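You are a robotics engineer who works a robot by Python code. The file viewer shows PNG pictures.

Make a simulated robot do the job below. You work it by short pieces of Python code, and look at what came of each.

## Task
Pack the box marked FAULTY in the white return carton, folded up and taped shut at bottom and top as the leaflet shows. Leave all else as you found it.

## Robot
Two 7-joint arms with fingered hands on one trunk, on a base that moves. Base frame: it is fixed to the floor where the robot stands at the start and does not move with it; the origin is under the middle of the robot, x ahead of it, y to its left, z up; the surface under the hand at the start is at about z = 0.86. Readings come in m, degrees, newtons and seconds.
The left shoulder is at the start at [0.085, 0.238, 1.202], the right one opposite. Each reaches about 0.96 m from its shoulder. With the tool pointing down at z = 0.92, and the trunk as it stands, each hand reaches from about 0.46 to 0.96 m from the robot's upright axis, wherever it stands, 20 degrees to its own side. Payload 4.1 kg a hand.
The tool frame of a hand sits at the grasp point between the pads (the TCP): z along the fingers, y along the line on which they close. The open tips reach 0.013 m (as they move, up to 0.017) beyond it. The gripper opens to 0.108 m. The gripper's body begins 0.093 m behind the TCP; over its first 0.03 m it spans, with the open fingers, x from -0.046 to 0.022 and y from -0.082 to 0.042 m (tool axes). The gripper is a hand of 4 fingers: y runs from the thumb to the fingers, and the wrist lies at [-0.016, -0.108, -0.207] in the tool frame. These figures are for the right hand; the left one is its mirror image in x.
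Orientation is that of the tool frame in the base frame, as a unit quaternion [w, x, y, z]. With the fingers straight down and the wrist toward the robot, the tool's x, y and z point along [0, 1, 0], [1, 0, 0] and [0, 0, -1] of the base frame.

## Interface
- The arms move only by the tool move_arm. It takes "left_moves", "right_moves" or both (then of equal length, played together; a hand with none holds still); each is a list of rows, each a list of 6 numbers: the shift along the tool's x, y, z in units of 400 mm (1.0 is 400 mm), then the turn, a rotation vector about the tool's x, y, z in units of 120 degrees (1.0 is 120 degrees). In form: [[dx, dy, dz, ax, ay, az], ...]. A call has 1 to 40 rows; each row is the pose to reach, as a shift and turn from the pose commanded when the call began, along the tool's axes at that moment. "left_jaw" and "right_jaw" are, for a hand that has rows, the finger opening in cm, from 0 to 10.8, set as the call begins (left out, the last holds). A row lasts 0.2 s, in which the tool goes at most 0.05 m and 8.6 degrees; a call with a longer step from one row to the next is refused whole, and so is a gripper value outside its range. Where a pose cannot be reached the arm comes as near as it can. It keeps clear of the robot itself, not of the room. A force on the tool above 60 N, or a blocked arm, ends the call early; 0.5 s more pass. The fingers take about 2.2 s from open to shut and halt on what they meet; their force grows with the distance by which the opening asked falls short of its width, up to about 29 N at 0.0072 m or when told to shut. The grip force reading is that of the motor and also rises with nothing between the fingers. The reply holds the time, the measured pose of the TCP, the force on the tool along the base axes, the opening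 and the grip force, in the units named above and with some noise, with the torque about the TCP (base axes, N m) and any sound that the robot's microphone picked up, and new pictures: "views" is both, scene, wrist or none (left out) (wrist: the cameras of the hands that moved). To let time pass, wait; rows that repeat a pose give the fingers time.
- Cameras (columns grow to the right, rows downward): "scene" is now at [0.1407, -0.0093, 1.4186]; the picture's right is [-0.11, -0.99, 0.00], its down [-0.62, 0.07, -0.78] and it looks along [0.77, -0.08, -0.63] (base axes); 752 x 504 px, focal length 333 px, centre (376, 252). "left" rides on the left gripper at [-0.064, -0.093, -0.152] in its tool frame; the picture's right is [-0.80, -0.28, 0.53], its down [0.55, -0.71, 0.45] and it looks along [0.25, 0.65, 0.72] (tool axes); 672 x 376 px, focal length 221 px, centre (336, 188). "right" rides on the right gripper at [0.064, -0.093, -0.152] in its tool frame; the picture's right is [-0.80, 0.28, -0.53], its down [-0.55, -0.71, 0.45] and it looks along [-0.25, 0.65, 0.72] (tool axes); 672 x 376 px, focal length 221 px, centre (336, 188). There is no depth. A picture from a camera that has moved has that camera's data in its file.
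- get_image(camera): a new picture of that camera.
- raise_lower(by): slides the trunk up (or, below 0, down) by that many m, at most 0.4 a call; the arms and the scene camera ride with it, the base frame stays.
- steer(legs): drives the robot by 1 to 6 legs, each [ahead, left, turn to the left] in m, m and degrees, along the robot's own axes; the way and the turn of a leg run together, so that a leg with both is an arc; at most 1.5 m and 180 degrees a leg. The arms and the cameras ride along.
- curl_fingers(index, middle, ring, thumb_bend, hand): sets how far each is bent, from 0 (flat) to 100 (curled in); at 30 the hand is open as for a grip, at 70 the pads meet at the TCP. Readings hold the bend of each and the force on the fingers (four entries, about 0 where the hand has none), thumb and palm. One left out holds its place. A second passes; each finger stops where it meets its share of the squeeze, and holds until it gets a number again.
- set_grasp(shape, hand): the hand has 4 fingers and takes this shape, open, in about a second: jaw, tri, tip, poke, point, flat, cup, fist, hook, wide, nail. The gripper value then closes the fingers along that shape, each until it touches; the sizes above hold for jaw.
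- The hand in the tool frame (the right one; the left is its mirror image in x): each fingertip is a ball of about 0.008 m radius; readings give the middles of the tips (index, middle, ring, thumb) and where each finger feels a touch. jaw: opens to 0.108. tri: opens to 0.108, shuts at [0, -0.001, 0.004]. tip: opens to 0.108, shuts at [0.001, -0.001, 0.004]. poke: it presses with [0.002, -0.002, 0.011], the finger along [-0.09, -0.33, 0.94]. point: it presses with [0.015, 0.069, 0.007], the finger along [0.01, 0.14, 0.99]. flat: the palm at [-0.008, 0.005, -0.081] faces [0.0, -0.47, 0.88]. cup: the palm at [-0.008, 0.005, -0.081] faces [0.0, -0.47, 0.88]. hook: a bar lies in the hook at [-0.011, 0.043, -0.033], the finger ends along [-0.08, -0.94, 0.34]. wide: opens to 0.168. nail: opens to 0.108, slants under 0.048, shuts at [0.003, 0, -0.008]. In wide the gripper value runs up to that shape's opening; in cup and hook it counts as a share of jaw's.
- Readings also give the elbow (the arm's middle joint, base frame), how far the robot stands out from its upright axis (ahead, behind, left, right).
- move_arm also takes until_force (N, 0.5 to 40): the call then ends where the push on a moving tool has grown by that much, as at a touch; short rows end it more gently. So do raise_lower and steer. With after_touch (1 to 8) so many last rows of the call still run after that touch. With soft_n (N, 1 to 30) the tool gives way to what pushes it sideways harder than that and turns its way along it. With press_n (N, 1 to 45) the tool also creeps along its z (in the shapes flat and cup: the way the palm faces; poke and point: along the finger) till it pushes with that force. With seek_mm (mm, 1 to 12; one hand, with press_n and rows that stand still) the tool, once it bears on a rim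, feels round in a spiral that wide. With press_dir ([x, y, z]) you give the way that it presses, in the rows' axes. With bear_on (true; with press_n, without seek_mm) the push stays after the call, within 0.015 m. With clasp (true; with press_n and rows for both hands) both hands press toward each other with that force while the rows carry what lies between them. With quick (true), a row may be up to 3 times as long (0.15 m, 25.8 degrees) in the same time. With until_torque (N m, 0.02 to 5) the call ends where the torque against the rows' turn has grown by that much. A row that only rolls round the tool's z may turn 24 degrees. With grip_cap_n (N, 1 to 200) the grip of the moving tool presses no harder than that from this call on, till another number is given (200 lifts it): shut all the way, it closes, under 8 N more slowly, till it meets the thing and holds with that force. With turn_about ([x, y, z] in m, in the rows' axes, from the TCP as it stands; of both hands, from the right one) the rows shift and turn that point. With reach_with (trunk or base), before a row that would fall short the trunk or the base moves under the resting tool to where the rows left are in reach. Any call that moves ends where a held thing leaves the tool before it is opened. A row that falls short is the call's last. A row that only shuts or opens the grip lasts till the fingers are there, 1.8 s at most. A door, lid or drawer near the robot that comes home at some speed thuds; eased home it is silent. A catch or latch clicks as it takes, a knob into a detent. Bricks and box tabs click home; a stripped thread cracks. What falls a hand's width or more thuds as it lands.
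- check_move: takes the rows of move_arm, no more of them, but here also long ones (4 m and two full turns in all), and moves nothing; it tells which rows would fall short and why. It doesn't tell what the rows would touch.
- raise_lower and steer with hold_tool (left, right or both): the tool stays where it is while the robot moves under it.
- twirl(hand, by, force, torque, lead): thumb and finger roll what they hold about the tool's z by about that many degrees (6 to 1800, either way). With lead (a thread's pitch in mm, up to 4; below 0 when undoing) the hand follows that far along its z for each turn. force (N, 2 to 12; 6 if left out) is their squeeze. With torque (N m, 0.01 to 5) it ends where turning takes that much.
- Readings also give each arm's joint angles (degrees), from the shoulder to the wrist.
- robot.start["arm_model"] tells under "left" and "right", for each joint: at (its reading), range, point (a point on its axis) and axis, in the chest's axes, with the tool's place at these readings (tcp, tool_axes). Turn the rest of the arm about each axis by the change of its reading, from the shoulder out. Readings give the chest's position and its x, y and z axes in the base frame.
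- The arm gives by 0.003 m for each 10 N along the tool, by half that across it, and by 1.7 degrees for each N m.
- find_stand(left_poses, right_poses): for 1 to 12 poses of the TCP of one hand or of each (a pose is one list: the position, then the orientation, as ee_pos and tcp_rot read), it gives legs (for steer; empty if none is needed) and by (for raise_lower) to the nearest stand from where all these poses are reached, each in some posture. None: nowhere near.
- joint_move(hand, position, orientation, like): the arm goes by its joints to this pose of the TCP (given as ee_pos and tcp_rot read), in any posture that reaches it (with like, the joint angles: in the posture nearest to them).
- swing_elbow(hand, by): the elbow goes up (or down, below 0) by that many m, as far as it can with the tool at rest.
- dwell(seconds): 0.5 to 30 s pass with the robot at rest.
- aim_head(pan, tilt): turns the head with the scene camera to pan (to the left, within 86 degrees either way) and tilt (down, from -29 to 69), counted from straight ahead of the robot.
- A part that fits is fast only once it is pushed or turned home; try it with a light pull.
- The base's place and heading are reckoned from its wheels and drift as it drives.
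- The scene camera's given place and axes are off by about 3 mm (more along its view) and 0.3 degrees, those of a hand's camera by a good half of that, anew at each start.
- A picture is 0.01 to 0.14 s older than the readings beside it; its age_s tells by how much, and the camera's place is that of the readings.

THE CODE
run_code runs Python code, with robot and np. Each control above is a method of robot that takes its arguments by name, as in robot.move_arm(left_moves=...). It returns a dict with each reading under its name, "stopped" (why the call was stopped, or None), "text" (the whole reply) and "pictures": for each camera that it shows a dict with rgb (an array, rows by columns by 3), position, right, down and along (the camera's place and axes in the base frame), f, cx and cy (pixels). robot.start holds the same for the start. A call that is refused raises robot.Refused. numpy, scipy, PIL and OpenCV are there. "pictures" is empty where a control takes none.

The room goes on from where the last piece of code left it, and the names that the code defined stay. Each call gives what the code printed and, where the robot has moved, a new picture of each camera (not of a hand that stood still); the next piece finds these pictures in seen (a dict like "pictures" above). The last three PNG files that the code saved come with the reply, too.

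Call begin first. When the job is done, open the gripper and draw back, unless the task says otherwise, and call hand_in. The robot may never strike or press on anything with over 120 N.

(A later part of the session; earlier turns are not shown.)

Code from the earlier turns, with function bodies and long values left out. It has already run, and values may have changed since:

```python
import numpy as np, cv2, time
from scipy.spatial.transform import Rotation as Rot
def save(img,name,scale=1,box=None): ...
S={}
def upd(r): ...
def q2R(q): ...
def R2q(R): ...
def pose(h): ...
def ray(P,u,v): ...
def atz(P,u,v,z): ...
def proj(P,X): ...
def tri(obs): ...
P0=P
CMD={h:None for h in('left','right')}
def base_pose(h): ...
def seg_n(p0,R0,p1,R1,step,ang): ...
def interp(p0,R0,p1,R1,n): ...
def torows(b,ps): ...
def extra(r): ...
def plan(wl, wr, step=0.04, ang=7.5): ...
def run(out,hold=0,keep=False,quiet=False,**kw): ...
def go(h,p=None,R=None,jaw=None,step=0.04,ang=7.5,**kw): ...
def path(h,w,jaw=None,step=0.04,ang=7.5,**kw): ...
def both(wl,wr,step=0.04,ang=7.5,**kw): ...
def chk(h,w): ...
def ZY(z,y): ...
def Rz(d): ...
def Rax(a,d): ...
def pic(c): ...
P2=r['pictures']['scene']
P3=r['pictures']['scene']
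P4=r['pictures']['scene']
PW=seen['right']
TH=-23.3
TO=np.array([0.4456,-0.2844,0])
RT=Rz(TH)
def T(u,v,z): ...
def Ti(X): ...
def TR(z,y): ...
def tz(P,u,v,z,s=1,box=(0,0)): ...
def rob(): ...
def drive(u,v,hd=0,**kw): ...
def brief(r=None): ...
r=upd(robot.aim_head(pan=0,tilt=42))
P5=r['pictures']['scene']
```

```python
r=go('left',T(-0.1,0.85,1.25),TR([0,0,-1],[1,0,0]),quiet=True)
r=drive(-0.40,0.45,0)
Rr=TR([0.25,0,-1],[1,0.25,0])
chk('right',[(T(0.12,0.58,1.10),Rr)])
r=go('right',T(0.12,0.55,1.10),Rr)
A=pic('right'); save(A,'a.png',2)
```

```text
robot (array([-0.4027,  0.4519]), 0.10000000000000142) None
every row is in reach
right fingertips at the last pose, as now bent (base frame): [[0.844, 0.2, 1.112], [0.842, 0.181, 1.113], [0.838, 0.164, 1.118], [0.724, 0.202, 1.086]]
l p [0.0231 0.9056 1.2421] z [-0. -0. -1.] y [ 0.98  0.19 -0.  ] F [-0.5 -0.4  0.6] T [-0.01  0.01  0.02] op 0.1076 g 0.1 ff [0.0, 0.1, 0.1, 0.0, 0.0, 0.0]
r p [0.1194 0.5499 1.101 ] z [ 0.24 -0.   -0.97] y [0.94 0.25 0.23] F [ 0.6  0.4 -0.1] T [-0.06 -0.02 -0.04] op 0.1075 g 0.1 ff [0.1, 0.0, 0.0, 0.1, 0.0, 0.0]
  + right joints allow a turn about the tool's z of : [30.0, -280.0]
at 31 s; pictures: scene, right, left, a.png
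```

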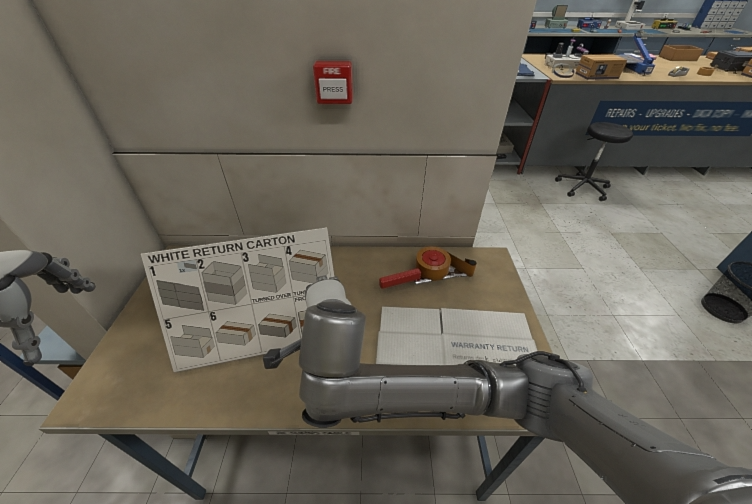

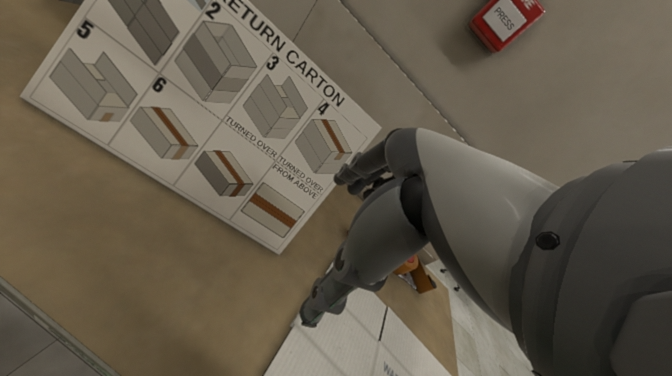

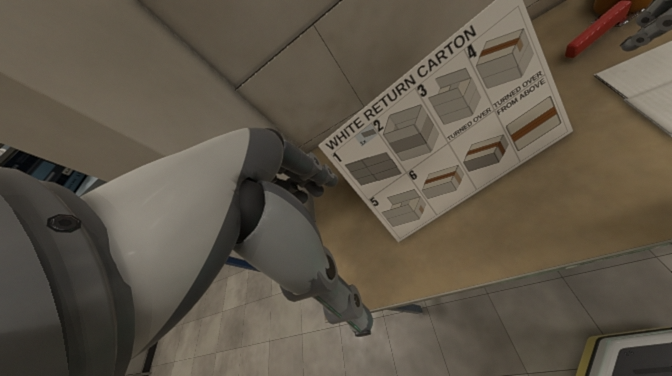

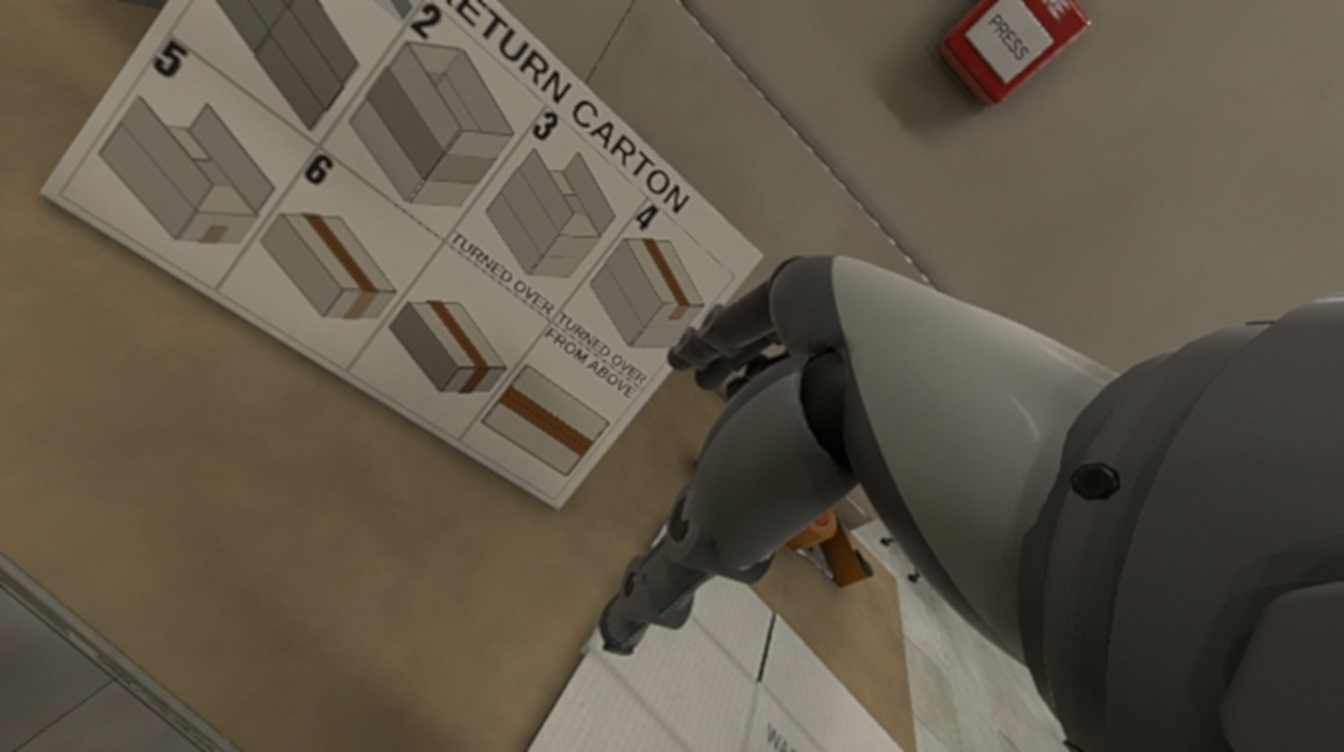

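```python
def virt(P,target,f=500,size=(1000,750),up=(0,0,1)):
    o=np.array(P['position']); a=np.array(target)-o; a/=np.linalg.norm(a)
    rt=np.cross(a,np.array(up,float)); rt/=np.linalg.norm(rt); dn=np.cross(a,rt)
    V=dict(position=o,right=rt,down=dn,along=a,f=f,cx=size[0]/2,cy=size[1]/2)
    Ks=np.array([[P['f'],0,P['cx']],[0,P['f'],P['cy']],[0,0,1]]);Kv=np.array([[f,0,V['cx']],[0,f,V['cy']],[0,0,1]])
    H=Ks@np.array([P['right'],P['down'],P['along']])@np.array([rt,dn,a]).T@np.linalg.inv(Kv)
    V['rgb']=cv2.warpPerspective(np.ascontiguousarray(P['rgb']),H,size,flags=cv2.INTER_CUBIC|cv2.WARP_INVERSE_MAP)
    return V
def bright(a,g=0.7): return (255*(np.clip(a/255.,0,1)**g)).astype(np.uint8)
V=virt(A,T(0.25,0.74,0.98),700,(1100,800)); save(V,'a.png')
Rr=TR([0.25,0.1,-1],[0.5,1,0])
w=[(T(0.15,0.40,1.15),None),(T(0.38,0.40,1.12),Rr)]
chk('right',[(T(0.15,0.40,1.15),pose('right')[1]),w[1]])
r=path('right',w)
A=pic('right'); save(bright(A['rgb']),'b.png',2)
```

```text
every row is in reach
right fingertips at the last pose, as now bent (base frame): [[0.99, -0.022, 1.127], [1.003, -0.035, 1.131], [1.013, -0.049, 1.138], [0.911, -0.114, 1.108]]
l p [0.0226 0.9043 1.2406] z [-0. -0. -1.] y [ 0.98  0.19 -0.  ] F [ 0.4 -0.7  0. ] T [-0.02  0.01  0.01] op 0.1076 g 0.1 ff [0.0, 0.0, 0.0, 0.1, 0.1, 0.0]
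r p [0.3805 0.3988 1.12  ] z [ 0.24  0.1  -0.96] y [0.41 0.89 0.19] F [-0.  -0.4  0.5] T [0. 0. 0.] op 0.1075 g 0.0 ff [0.0, 0.1, 0.0, 0.0, 0.0, 0.0]
  + right joints allow a turn about the tool's z of : [180.0, -60.0]
at 34 s; pictures: scene, right, a.png, b.png
```

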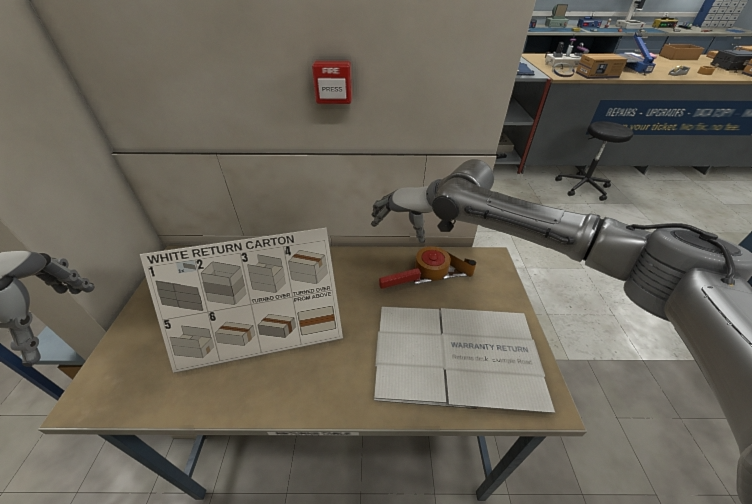

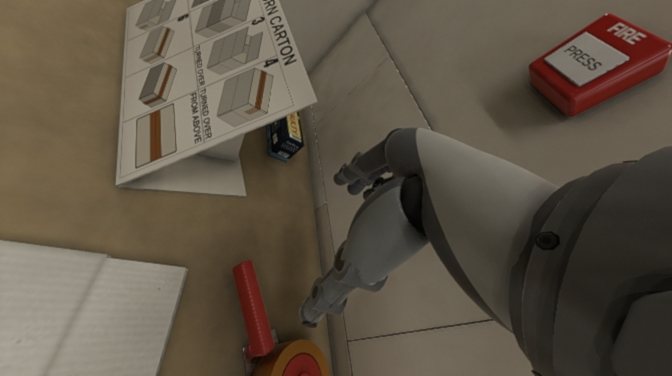

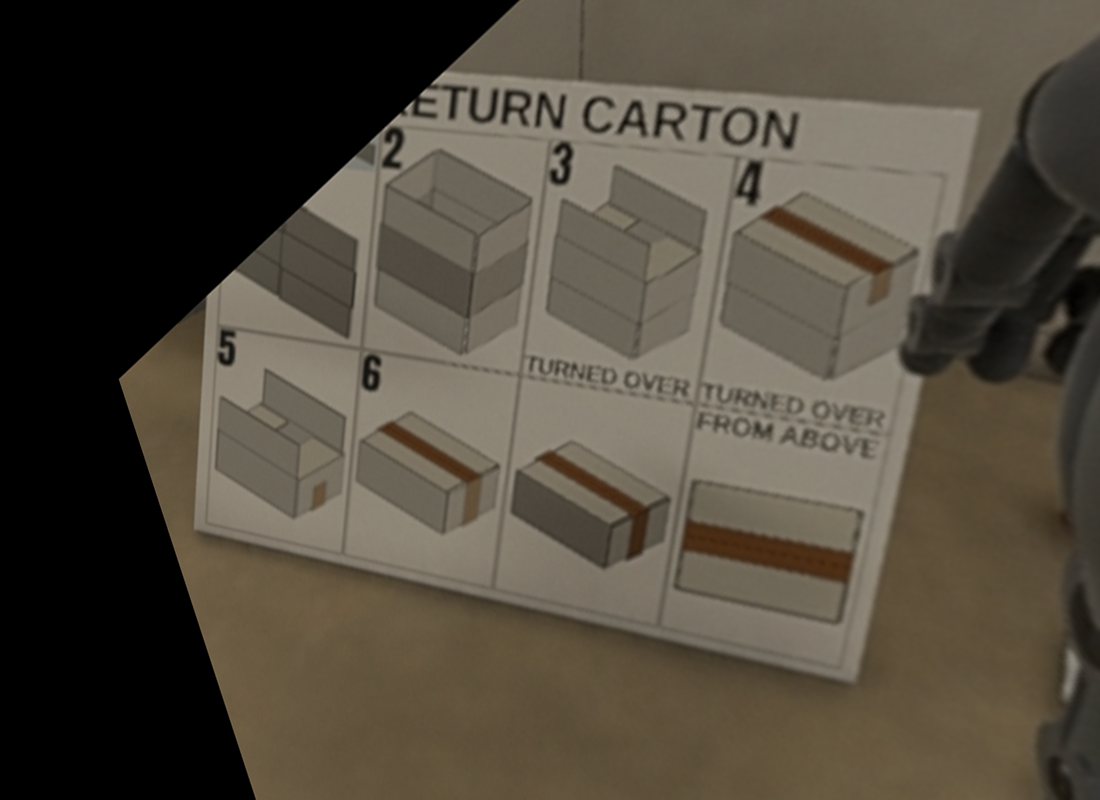

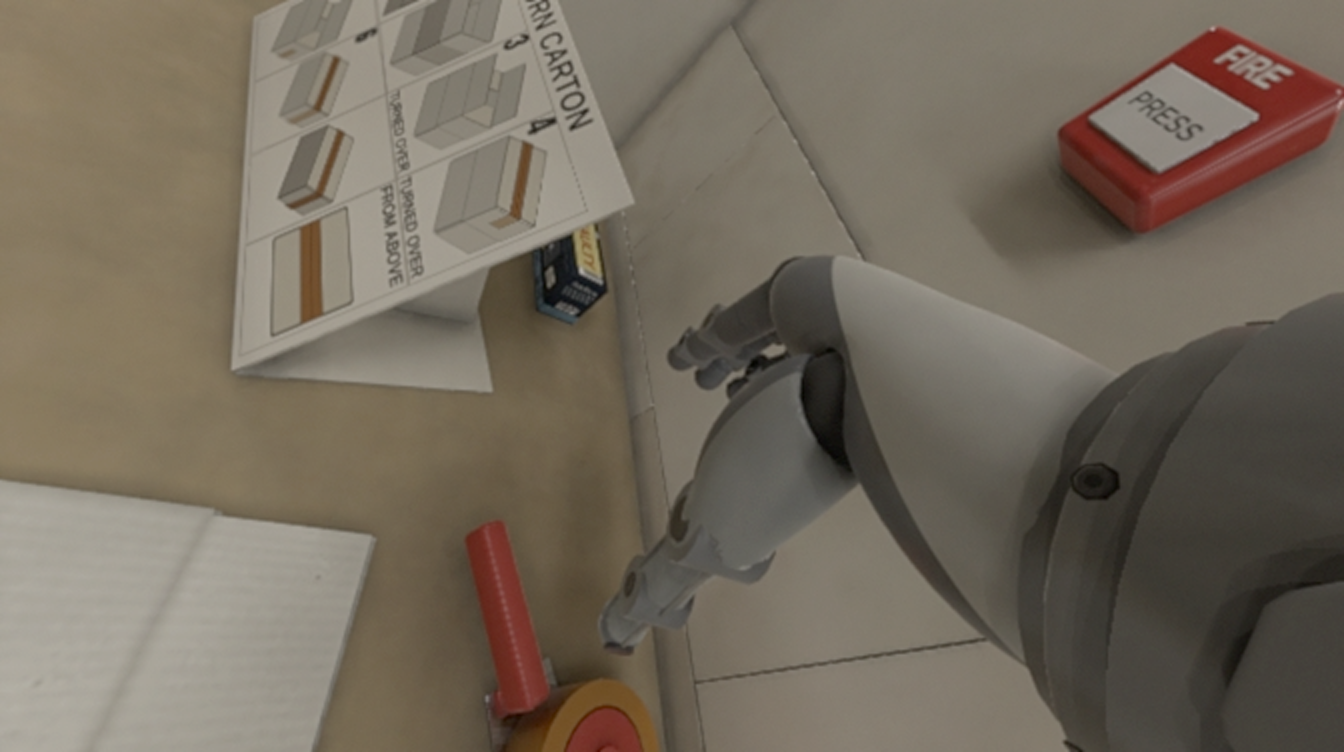

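```python
PS=seen['scene']; AB=A
def camtool(h):
    P=pic(h); p,R=pose(h)
    return R.T@(np.array(P['position'])-p), R.T@np.array([P['right'],P['down'],P['along']]).T
CT={h:camtool(h) for h in('left','right')}; print(CT)
def aimpos(h,R,X,d,px=None):
    if px is None: px=(200,200) if h=='right' else (472,200)
    c,M=CT[h]; dr=M@np.array([(px[0]-336)/221,(px[1]-188)/221,1]); dr/=np.linalg.norm(dr)
    return np.array(X)-R@(c+dr*d)
for uv in [(380,283),(420,275),(433,258),(472,262),(476,266),(415,285),(467,278)]: print(uv,tz(PS,*uv,0.86),tz(PS,*uv,0.90))
G=T(0.47,0.25,0.89)
for R in [TR([0,0,-1],[1,0,0]),TR([0.3,0,-1],[1,0,0]),TR([0,0,-1],[1,-1,0]),TR([0.5,0,-1],[1,-0.8,0])]:
    print(Ti(aimpos('right',R,G,0.27,(230,190))))
```

```text
{'left': (array([-0.0652, -0.0921, -0.152 ]), array([[-0.7974,  0.5505,  0.2472],
       [-0.2842, -0.7041,  0.6508],
       [ 0.5323,  0.4486,  0.7179]])), 'right': (array([ 0.0659, -0.0924, -0.1515]), array([[-0.798 , -0.5485, -0.2497],
       [ 0.2819, -0.7059,  0.6498],
       [-0.5327,  0.4481,  0.718 ]]))}
(380, 283) [0.4439 0.4409 0.86  ] [0.4074 0.4415 0.9   ]
(420, 275) [0.479  0.3123 0.86  ] [0.4406 0.3196 0.9   ]
(433, 258) [0.5587 0.2607 0.86  ] [0.5162 0.2706 0.9   ]
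(472, 262) [0.5396 0.1327 0.86  ] [0.4982 0.1493 0.9   ]
(476, 266) [0.5207 0.1235 0.86  ] [0.4802 0.1405 0.9   ]
(415, 285) [0.4359 0.332  0.86  ] [0.3998 0.3383 0.9   ]
(467, 278) [0.4663 0.1641 0.86  ] [0.4286 0.179  0.9   ]
[0.4387 0.1529 0.9765]
[0.4151 0.1529 0.9638]
[0.3792 0.2035 0.9765]
[0.3525 0.1985 0.928 ]
at 34 s; pictures: none, as the robot has not moved
```

```python
R=TR([0.2,0,-1],[1,0,0])
r=path('right',[(T(0.33,0.2,1.1),R),(T(0.36,0.13,0.98),R)])
G1=pic('right'); V1=virt(G1,G,1000,(1200,700)); save(bright(V1['rgb']),'a.png')
R=TR([0.1,0,-1],[0.6,1,0])
r=path('right',[(T(0.38,0.10,1.02),None),(T(0.50,0.12,1.0),R)])
G2=pic('right'); V2=virt(G2,G,900,(1000,800)); save(bright(V2['rgb']),'b.png')
```

```text
l p [0.0227 0.905  1.242 ] z [-0. -0. -1.] y [ 0.98  0.19 -0.  ] F [ 0.8  1.  -0.2] T [-0.01  0.02 -0.01] op 0.1076 g 0.2 ff [0.0, 0.1, 0.0, 0.0, 0.0, 0.0]
r p [0.3586 0.1308 0.9785] z [ 0.2   0.   -0.98] y [ 0.98 -0.    0.2 ] F [ 0.4 -0.2 -0.3] T [ 0.   -0.03  0.01] op 0.1075 g 0.1 ff [0.0, 0.0, 0.0, 0.0, 0.1, 0.1]
  + right joints allow a turn about the tool's z of : [120.0, -30.0]
l p [0.022  0.9039 1.2414] z [-0. -0. -1.] y [ 0.98  0.19 -0.  ] F [0.1 0.2 0.8] T [ 0.03  0.   -0.01] op 0.1076 g 0.0 ff [0.1, 0.0, 0.0, 0.0, 0.0, 0.0]
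r p [0.46   0.1107 1.0089] z [ 0.13  0.01 -0.99] y [0.77 0.63 0.11] F [0.2 0.4 0.2] T [-0.03 -0.03 -0.01] op 0.1075 g 0.1 ff [0.0, 0.0, 0.0, 0.1, 0.0, 0.0]
  + right hand out of reach, approached as far as the arm can : row 8 (row 8: the arm is stretched; short by 0.012 m and 6.0 degrees)
  + right joints allow a turn about the tool's z of : [0.0, 0.0]
  off right [-0.0404  0.0073  0.0089] 20.5
at 40 s; pictures: scene, right, a.png, b.png
```

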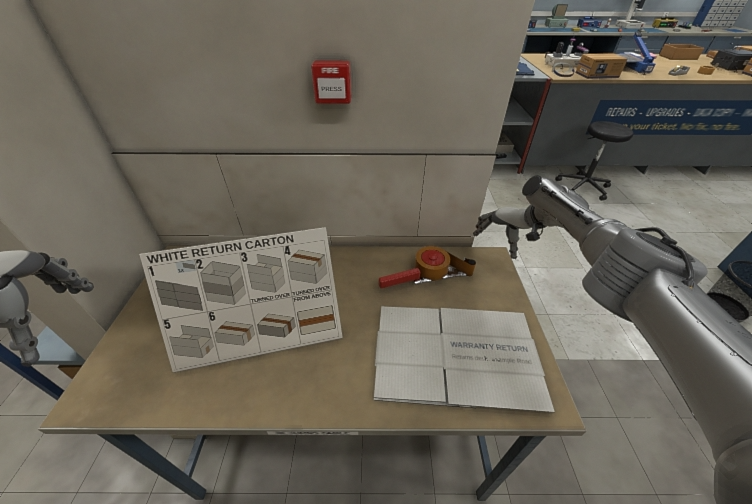

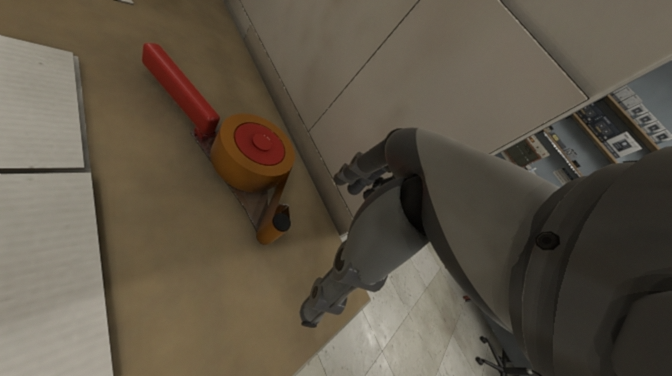

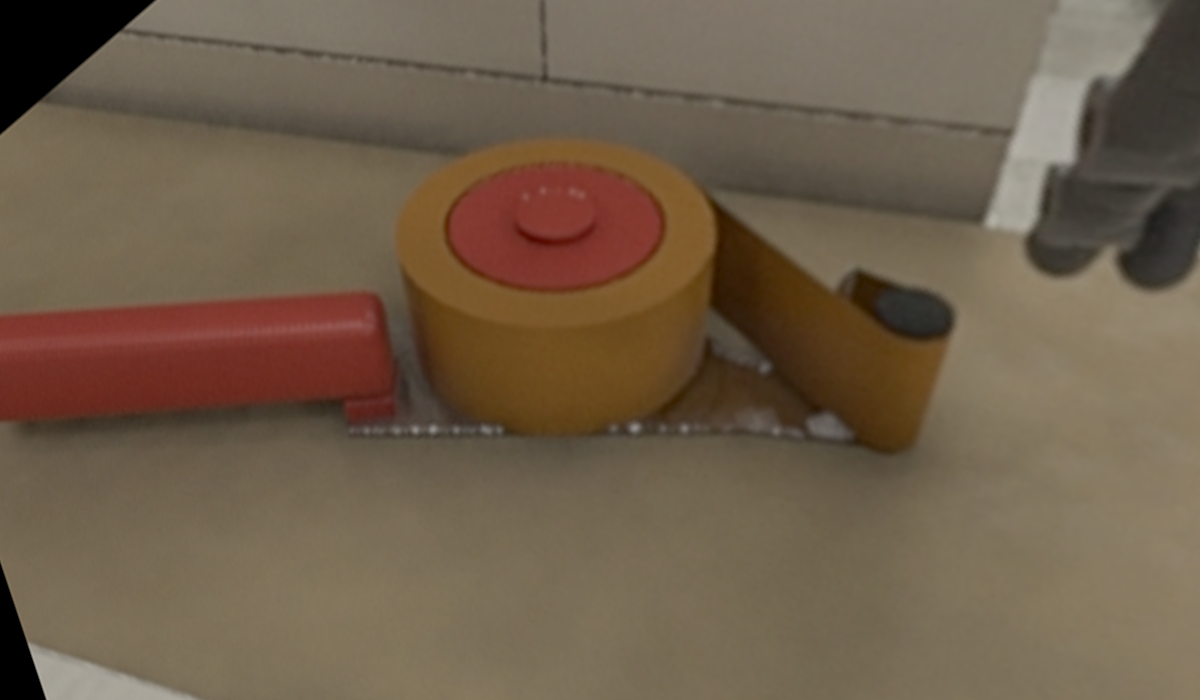

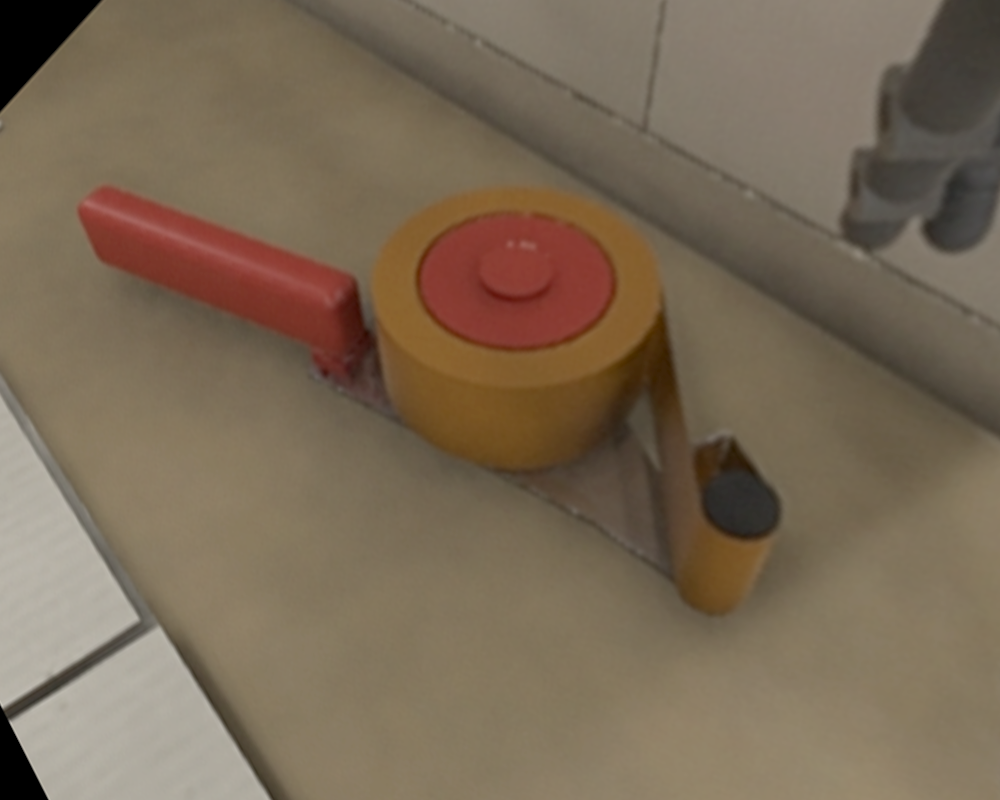

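```python
r=go('right',T(0.25,0.08,1.12),TR([0,0,-1],[1,0,0]))
r=upd(robot.aim_head(pan=0,tilt=69)); PD=r['pictures']['scene']; save(bright(PD['rgb']),'a.png',1.6)
print(PD['position'],Ti(PD['position']))
```

```text
l p [0.0228 0.903  1.2415] z [-0. -0. -1.] y [ 0.98  0.19 -0.  ] F [ 0.4  0.7 -0.9] T [0. 0. 0.] op 0.1076 g 0.0 ff [0.0, 0.1, 0.1, 0.0, 0.1, 0.1]
r p [0.2461 0.0814 1.1187] z [ 0.  0. -1.] y [ 1. -0.  0.] F [ 1.3 -0.3 -0.3] T [0.   0.02 0.  ] op 0.1075 g 0.1 ff [0.0, 0.0, 0.0, 0.0, 0.0, 0.1]
  + right joints allow a turn about the tool's z of : [120.0, -210.0]
  off right [-0.0031  0.0028 -0.0013] 0.2
[0.3564 0.245  1.6005] [-0.2913  0.4509  1.6005]
at 44 s; pictures: scene, right, a.png
```

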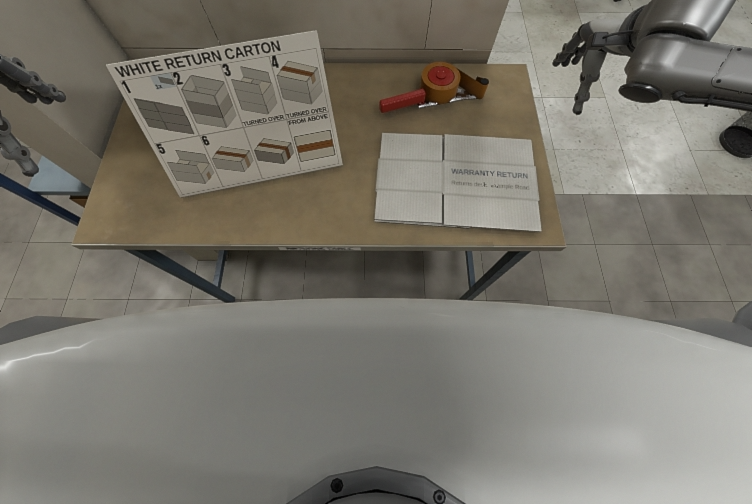

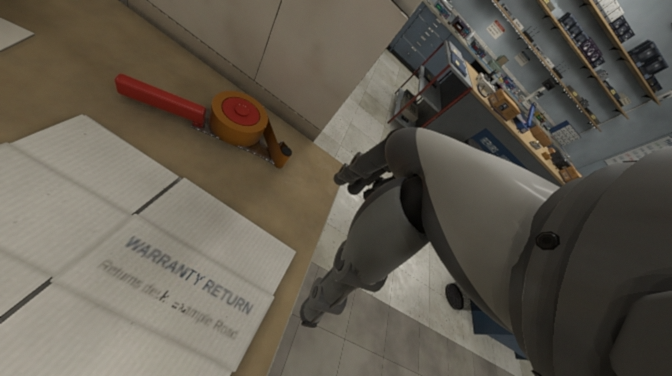

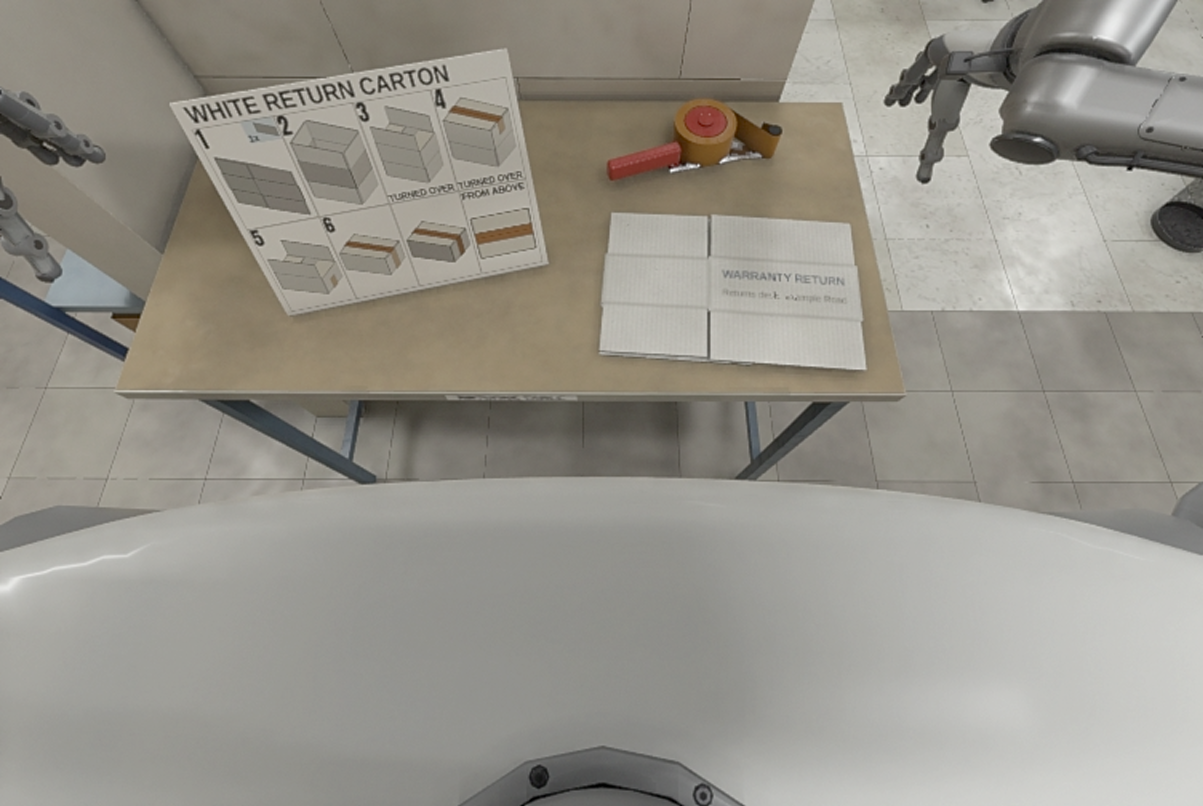

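```python
def ortho(P,u0,u1,v0,v1,z,res=0.0005):
    W=int((v1-v0)/res);H=int((u1-u0)/res)
    vv,uu=np.meshgrid(v1-np.arange(W)*res,u1-np.arange(H)*res)
    X=TO+np.stack([uu,vv,np.full_like(uu,z)],-1)@RT.T-np.array(P['position'])
    zz=X@np.array(P['along']); mx=P['cx']+P['f']*(X@np.array(P['right']))/zz; my=P['cy']+P['f']*(X@np.array(P['down']))/zz
    im=cv2.remap(np.ascontiguousarray(P['rgb']),(mx-0.5).astype(np.float32),(my-0.5).astype(np.float32),cv2.INTER_CUBIC)
    im=bright(im,0.8)
    for k in np.arange(np.ceil(u0/0.05),u1/0.05+1e-6):
        y=int(round((u1-k*0.05)/res)); cv2.putText(im,'%.2f'%(k*0.05),(2,y-2),0,0.4,(0,0,255),1)
        for m in np.arange(np.ceil(v0/0.05),v1/0.05+1e-6):
            x=int(round((v1-m*0.05)/res)); cv2.drawMarker(im,(x,y),(0,0,255),cv2.MARKER_CROSS,7,1)
    for m in np.arange(np.ceil(v0/0.05),v1/0.05+1e-6):
        x=int(round((v1-m*0.05)/res)); cv2.putText(im,'%.2f'%(m*0.05),(x+2,12),0,0.4,(0,0,255),1)
    return im
save(ortho(PD,-0.03,0.40,-0.03,0.52,0.867),'a.png')
save(ortho(G2,0.36,0.60,0.08,0.48,0.915,0.0004),'b.png')
save(ortho(G1,0.36,0.60,0.08,0.48,0.915,0.0004),'c.png')
print(tri([(V1,555,219),(V2,516,270)]),Ti(tri([(V1,555,219),(V2,516,270)])[0]))
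print(tri([(V1,913,312),(V2,741,504)]),Ti(tri([(V1,913,312),(V2,741,504)])[0]))
print(tri([(V1,857,269),(V2,730,436)]),Ti(tri([(V1,857,269),(V2,730,436)])[0]))
```

```text
(array([ 1.0129, -0.2317,  0.9181]), [[-1.1, -1.9], [0.3, 2.0]]) [0.5002 0.2728 0.9181]
(array([ 0.9475, -0.3304,  0.9166]), [[0.4, 0.5], [-0.1, -0.6]]) [0.4792 0.1562 0.9166]
(array([ 0.9707, -0.3215,  0.9166]), [[-0.3, -0.4], [0.1, 0.5]]) [0.4969 0.1736 0.9166]
at 44 s; pictures: a.png, b.png, c.png
```

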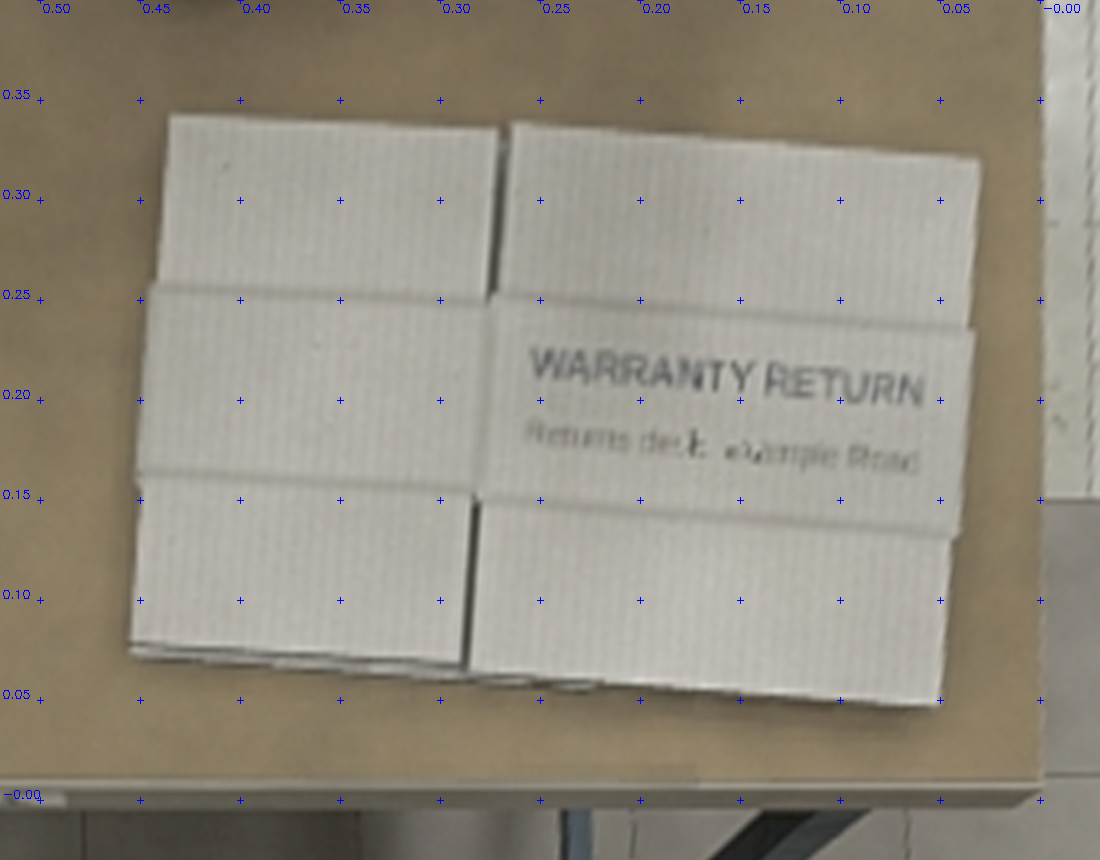

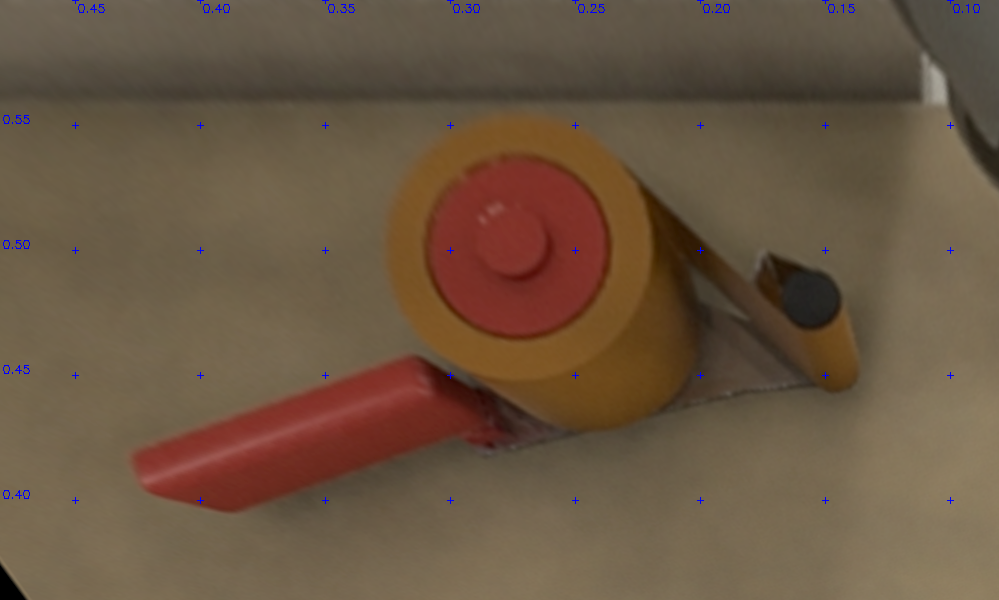

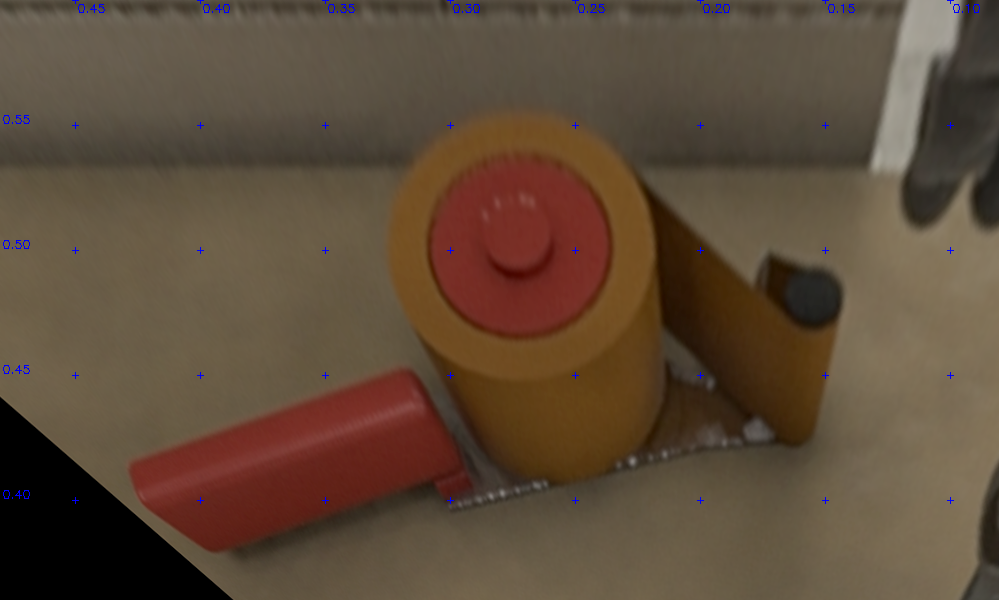

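```python
AM=robot.start['arm_model']
def fk(h,q,chest=None):
    m=AM[h]; Rr=np.eye(3); t=np.zeros(3); pts=[]; axs=[]
    for i in range(7):
        p=Rr@np.array(m['point'][i])+t; a=Rr@np.array(m['axis'][i]); a/=np.linalg.norm(a); pts.append(p); axs.append(a)
        Q=Rot.from_rotvec(a*np.radians(q[i]-m['at'][i])).as_matrix()
        Rr=Q@Rr; t=Q@(t-p)+p
    tcp=Rr@np.array(m['tcp'])+t; Rt=Rr@np.array(m['tool_axes']).T
    C=np.array(S['chest axes']).T if chest is None else chest[1]; c=np.array(S['chest position']) if chest is None else chest[0]
    return C@tcp+c,C@Rt,[C@p+c for p in pts],[C@a for a in axs]
for h in('left','right'):
    p,R,pts,_=fk(h,S[h+'_joint angles']); print(p-pose(h)[0],Ti(pts[3]),Ti(S[h+'_elbow']),S[h+'_joint angles'])
r=go('left',T(-0.02,0.85,1.25),TR([0,0,-1],[1,0,0]))
r=upd(robot.aim_head(pan=0,tilt=42))
xdir=np.array([-0.74,0,0.67]); hd=np.array([0,1.,0]); side=np.cross(hd,xdir)  # z=hand axis rotated
# tool x toward camera, z,y in the picture plane
zz=0.795*hd-0.607*side; yy=0.607*hd+0.795*side
R=TR(zz,yy); print(RT.T@R)
chk('right',[(T(0.05,0.47,1.36),R)])
```

```text
[-0.0048  0.0025  0.0032] [-0.3896  1.061   1.5061] [-0.3903  1.0614  1.5034] [-65.0, 96.3, 52.1, 144.1, 53.2, -55.6, 69.6]
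[-0.0045  0.0015  0.0046] [-0.1415 -0.1277  1.3995] [-0.1395 -0.1292  1.4003] [50.9, 77.7, -68.7, 114.9, 42.9, -52.1, 67.4]
l p [0.0217 0.902  1.241 ] z [-0.   -0.01 -1.  ] y [ 0.98  0.18 -0.  ] F [ 0.  -0.9  0.1] T [-0.03 -0.    0.04] op 0.1076 g 0.0 ff [0.0, 0.1, 0.0, 0.1, 0.1, 0.0]
r p [0.2463 0.0815 1.1186] z [ 0.  0. -1.] y [ 1. -0.  0.] F [-0.5  0.2 -0.4] T [-0.01  0.01  0.03] op 0.1075 g 0.1 ff [0.0, 0.0, 0.0, 0.0, 0.1, 0.1]
  + left hand out of reach, approached as far as the arm can : row 1 (row 1: joint 1, 4 at its end (1 is at the shoulder); short by 0.032 m and 5.0 degrees)
  + left joints allow a turn about the tool's z of : [230.0, 0.0]
  off left [ 0.0589  0.0313 -0.009 ] 10.2
[[-0.7413  0.5338 -0.4069]
 [ 0.      0.6062  0.7953]
 [ 0.6712  0.5896 -0.4494]]
every row is in reach
right fingertips at the last pose, as now bent (base frame): [[0.716, 0.155, 1.399], [0.729, 0.15, 1.387], [0.742, 0.141, 1.377], [0.638, 0.106, 1.318]]
at 46 s; pictures: scene
```

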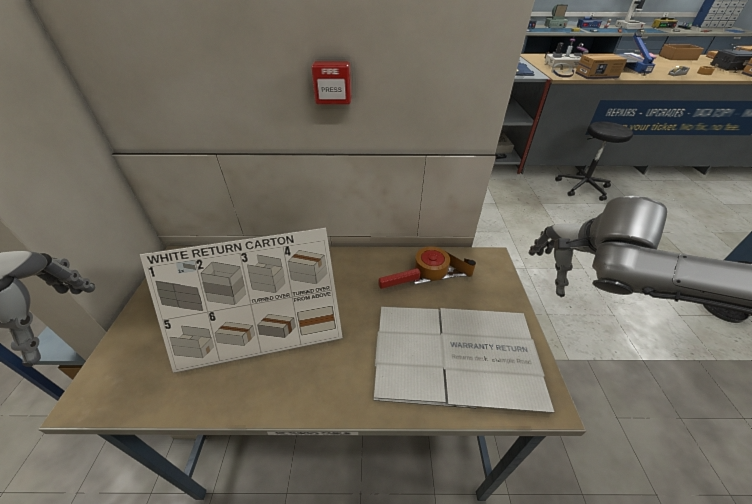

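```python
r=go('left',T(0.12,0.85,1.25),TR([0,0,-1],[1,0,0]))
print(S['left_joint angles'],Ti(S['left_elbow']))
r=upd(robot.swing_elbow(hand='left',by=-0.25)); brief(r)
print(S['left_joint angles'],Ti(S['left_elbow']))
r=go('right',T(0.05,0.47,1.36),R)
ims=[]
def shot():
    P=pic('scene'); V=virt(P,pose('right')[0]-0.07*pose('right')[1][:,2],700,(560,440)); return bright(V['rgb'])
ims.append(shot())
for sh in ['flat','hook','fist','poke','wide']:
    r=upd(robot.set_grasp(shape=sh,hand='right')); print(sh,S['right_fingertips'],S['right_bend']); ims.append(shot())
r=upd(robot.set_grasp(shape='jaw',hand='right'))
save(np.vstack([np.hstack(ims[:3]),np.hstack(ims[3:])]),'a.png')
```

```text
l p [0.1199 0.8494 1.2497] z [-0.01  0.   -1.  ] y [ 1.    0.   -0.01] F [ 0.1 -0.7 -0.9] T [-0.02 -0.02  0.02] op 0.1076 g 0.0 ff [0.0, 0.0, 0.0, 0.0, 0.0, 0.1]
r p [0.2455 0.0807 1.1186] z [ 0.  0. -1.] y [ 1. -0.  0.] F [-0.2  0.  -1. ] T [ 0.01  0.01 -0.04] op 0.1075 g 0.0 ff [0.0, 0.1, 0.1, 0.1, 0.0, 0.1]
  + left joints allow a turn about the tool's z of : [30.0, -110.0]
[-49.9, 117.0, 36.8, 133.1, 58.0, -42.8, 70.9] [-0.2655  1.0369  1.5677]
l p [0.121  0.8494 1.2496] z [-0. -0. -1.] y [ 1.  0. -0.] F [ 0.3  0.3 -0.2] T [ 0.01 -0.03  0.01] op 0.1076 g 0.2 ff [0.1, 0.1, 0.0, 0.1, 0.0, 0.0]
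r p [0.2451 0.0827 1.1196] z [ 0.  0. -1.] y [ 1. -0.  0.] F [-0.7  0.6  0.2] T [-0.02  0.01 -0.03] op 0.1075 g 0.1 ff [0.0, 0.0, 0.1, 0.0, 0.0, 0.0]
  + left hand out of reach, approached as far as the arm can : row 1
[-51.3, 116.6, 38.8, 133.0, 58.5, -43.2, 70.5] [-0.2709  1.0354  1.5608]
l p [0.1212 0.8515 1.2487] z [-0. -0. -1.] y [ 1.  0. -0.] F [-0.7 -0.4 -0.1] T [-0.03 -0.03  0.  ] op 0.1076 g 0.1 ff [0.1, 0.1, 0.1, 0.1, 0.0, 0.0]
r p [0.0508 0.4689 1.356 ] z [-0.41  0.79 -0.45] y [0.53 0.61 0.59] F [ 0.3 -0.3 -0.5] T [-0.01  0.03  0.01] op 0.1075 g 0.1 ff [0.1, 0.0, 0.0, 0.0, 0.1, 0.0]
  + right joints allow a turn about the tool's z of : [10.0, -200.0]
  off right [ 0.0003 -0.0013 -0.004 ] 0.3
flat [[0.0119, 0.1002, -0.0229], [-0.0119, 0.1089, -0.0146], [-0.0349, 0.1022, -0.0217], [0.0125, 0.0491, -0.0254]] [2.0, 4.0, 2.0, 30.0]
hook [[0.0093, 0.0524, -0.0133], [-0.0104, 0.0411, -0.0099], [-0.03, 0.0379, -0.014], [0.0122, 0.0452, -0.0219]] [42.0, 50.0, 52.0, 72.0]
fist [[0.0076, 0.0166, -0.0183], [-0.0112, -0.0075, -0.0588], [-0.0275, -0.0105, -0.063], [0.0088, 0.0252, -0.0298]] [74.0, 98.0, 98.0, 100.0]
poke [[0.0018, 0.0025, 0.0034], [-0.01, -0.0044, -0.0495], [-0.0272, -0.0087, -0.0564], [0.0059, -0.0013, -0.0435]] [70.0, 92.0, 93.0, 100.0]
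wide [[0.008, 0.0901, -0.0168], [-0.0101, 0.0848, -0.0154], [-0.0277, 0.084, -0.0182], [-0.0094, -0.0737, -0.0058]] [13.0, 18.0, 16.0, 0.0]
at 59 s; pictures: scene, right, left, a.png
```

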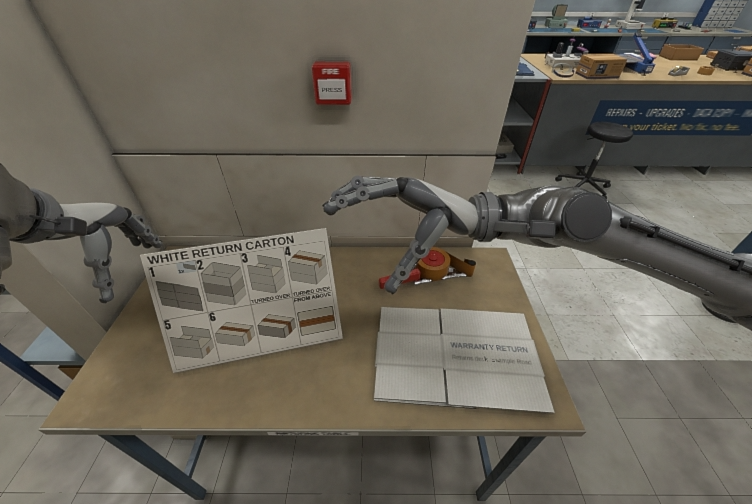

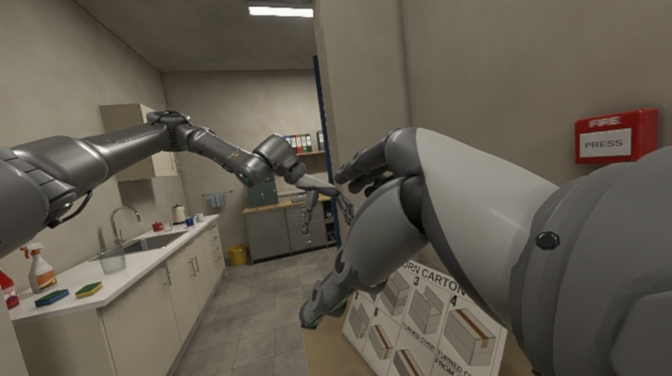

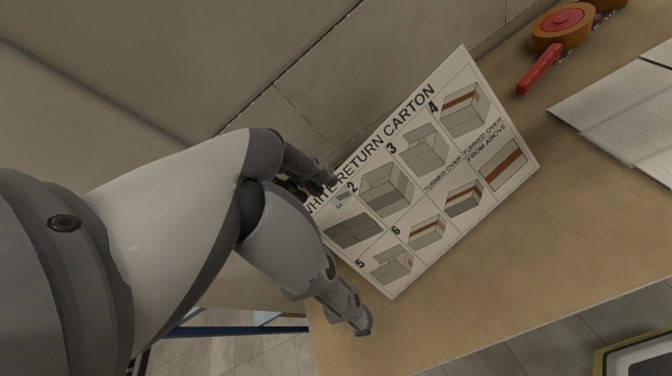

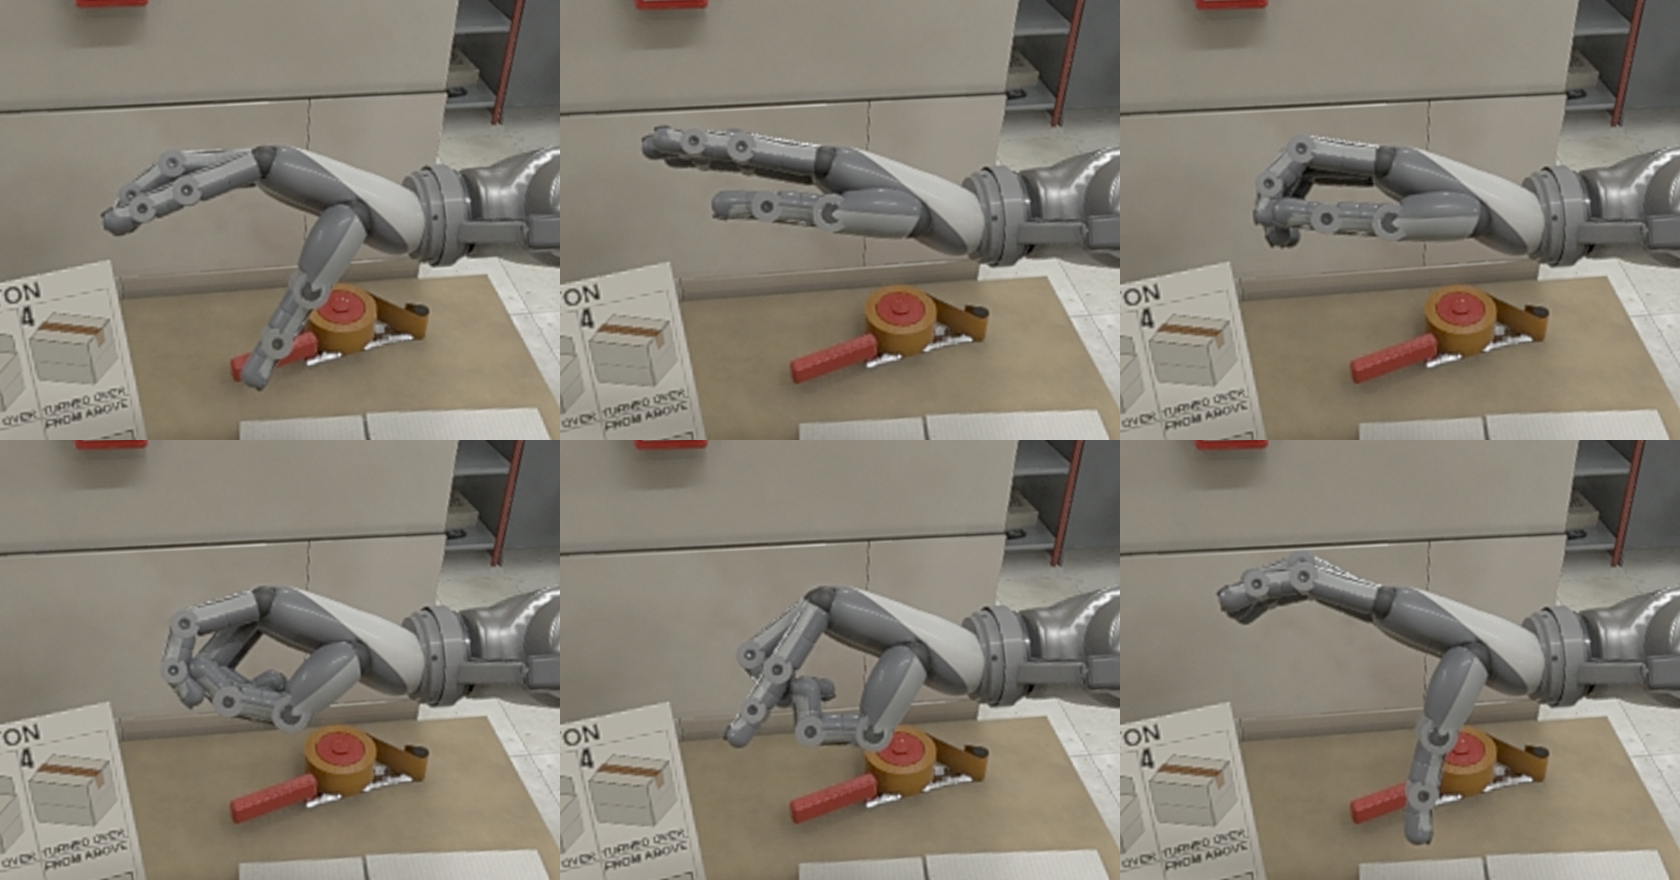

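```python
def arm_pts(h,q=None):
    p,R,pts,axs=fk(h,S[h+'_joint angles'] if q is None else q)
    return p,R,pts,axs
def overlay(P,h,q=None,chest=None,s=2,off=None):
    im=cv2.resize(bright(P['rgb']),None,fx=s,fy=s,interpolation=cv2.INTER_CUBIC)
    p,R,pts,axs=fk(h,S[h+'_joint angles'] if q is None else q,chest)
    def pp(X): return tuple(int(x) for x in proj(P,X)*s)
    for a,b in[(1,3),(3,5)]: cv2.line(im,pp(pts[a]),pp(pts[b]),(255,0,0),1)
    cv2.line(im,pp(pts[5]),pp(p),(255,0,0),1)
    for k in np.arange(-0.15,0.151,0.05):
        cv2.circle(im,pp(pts[5]+k*axs[5]),3,(0,255,0) if k>0.01 else (255,255,0) if k<-0.01 else (255,0,0),-1)
    for k in np.arange(-0.1,0.101,0.05):
        cv2.circle(im,pp(pts[3]+k*axs[3]),3,(0,255,255),-1)
    d=(pts[5]-P['position'])@P['along']; cv2.circle(im,pp(pts[5]),int(0.05/d*P['f']*s),(255,0,255),1)
    return im
st=robot.start; ch=(np.array(st['chest position']),np.array(st['chest axes']).T)
save(overlay(P0,'right',st['right_joint angles'],ch)[300:,800:],'a.png')
save(overlay(P0,'left',st['left_joint angles'],ch)[150:,:600],'b.png')
save(overlay(pic('right'),'left')[100:600,:800],'c.png')
```

```text
at 59 s; pictures: a.png, b.png, c.png
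```

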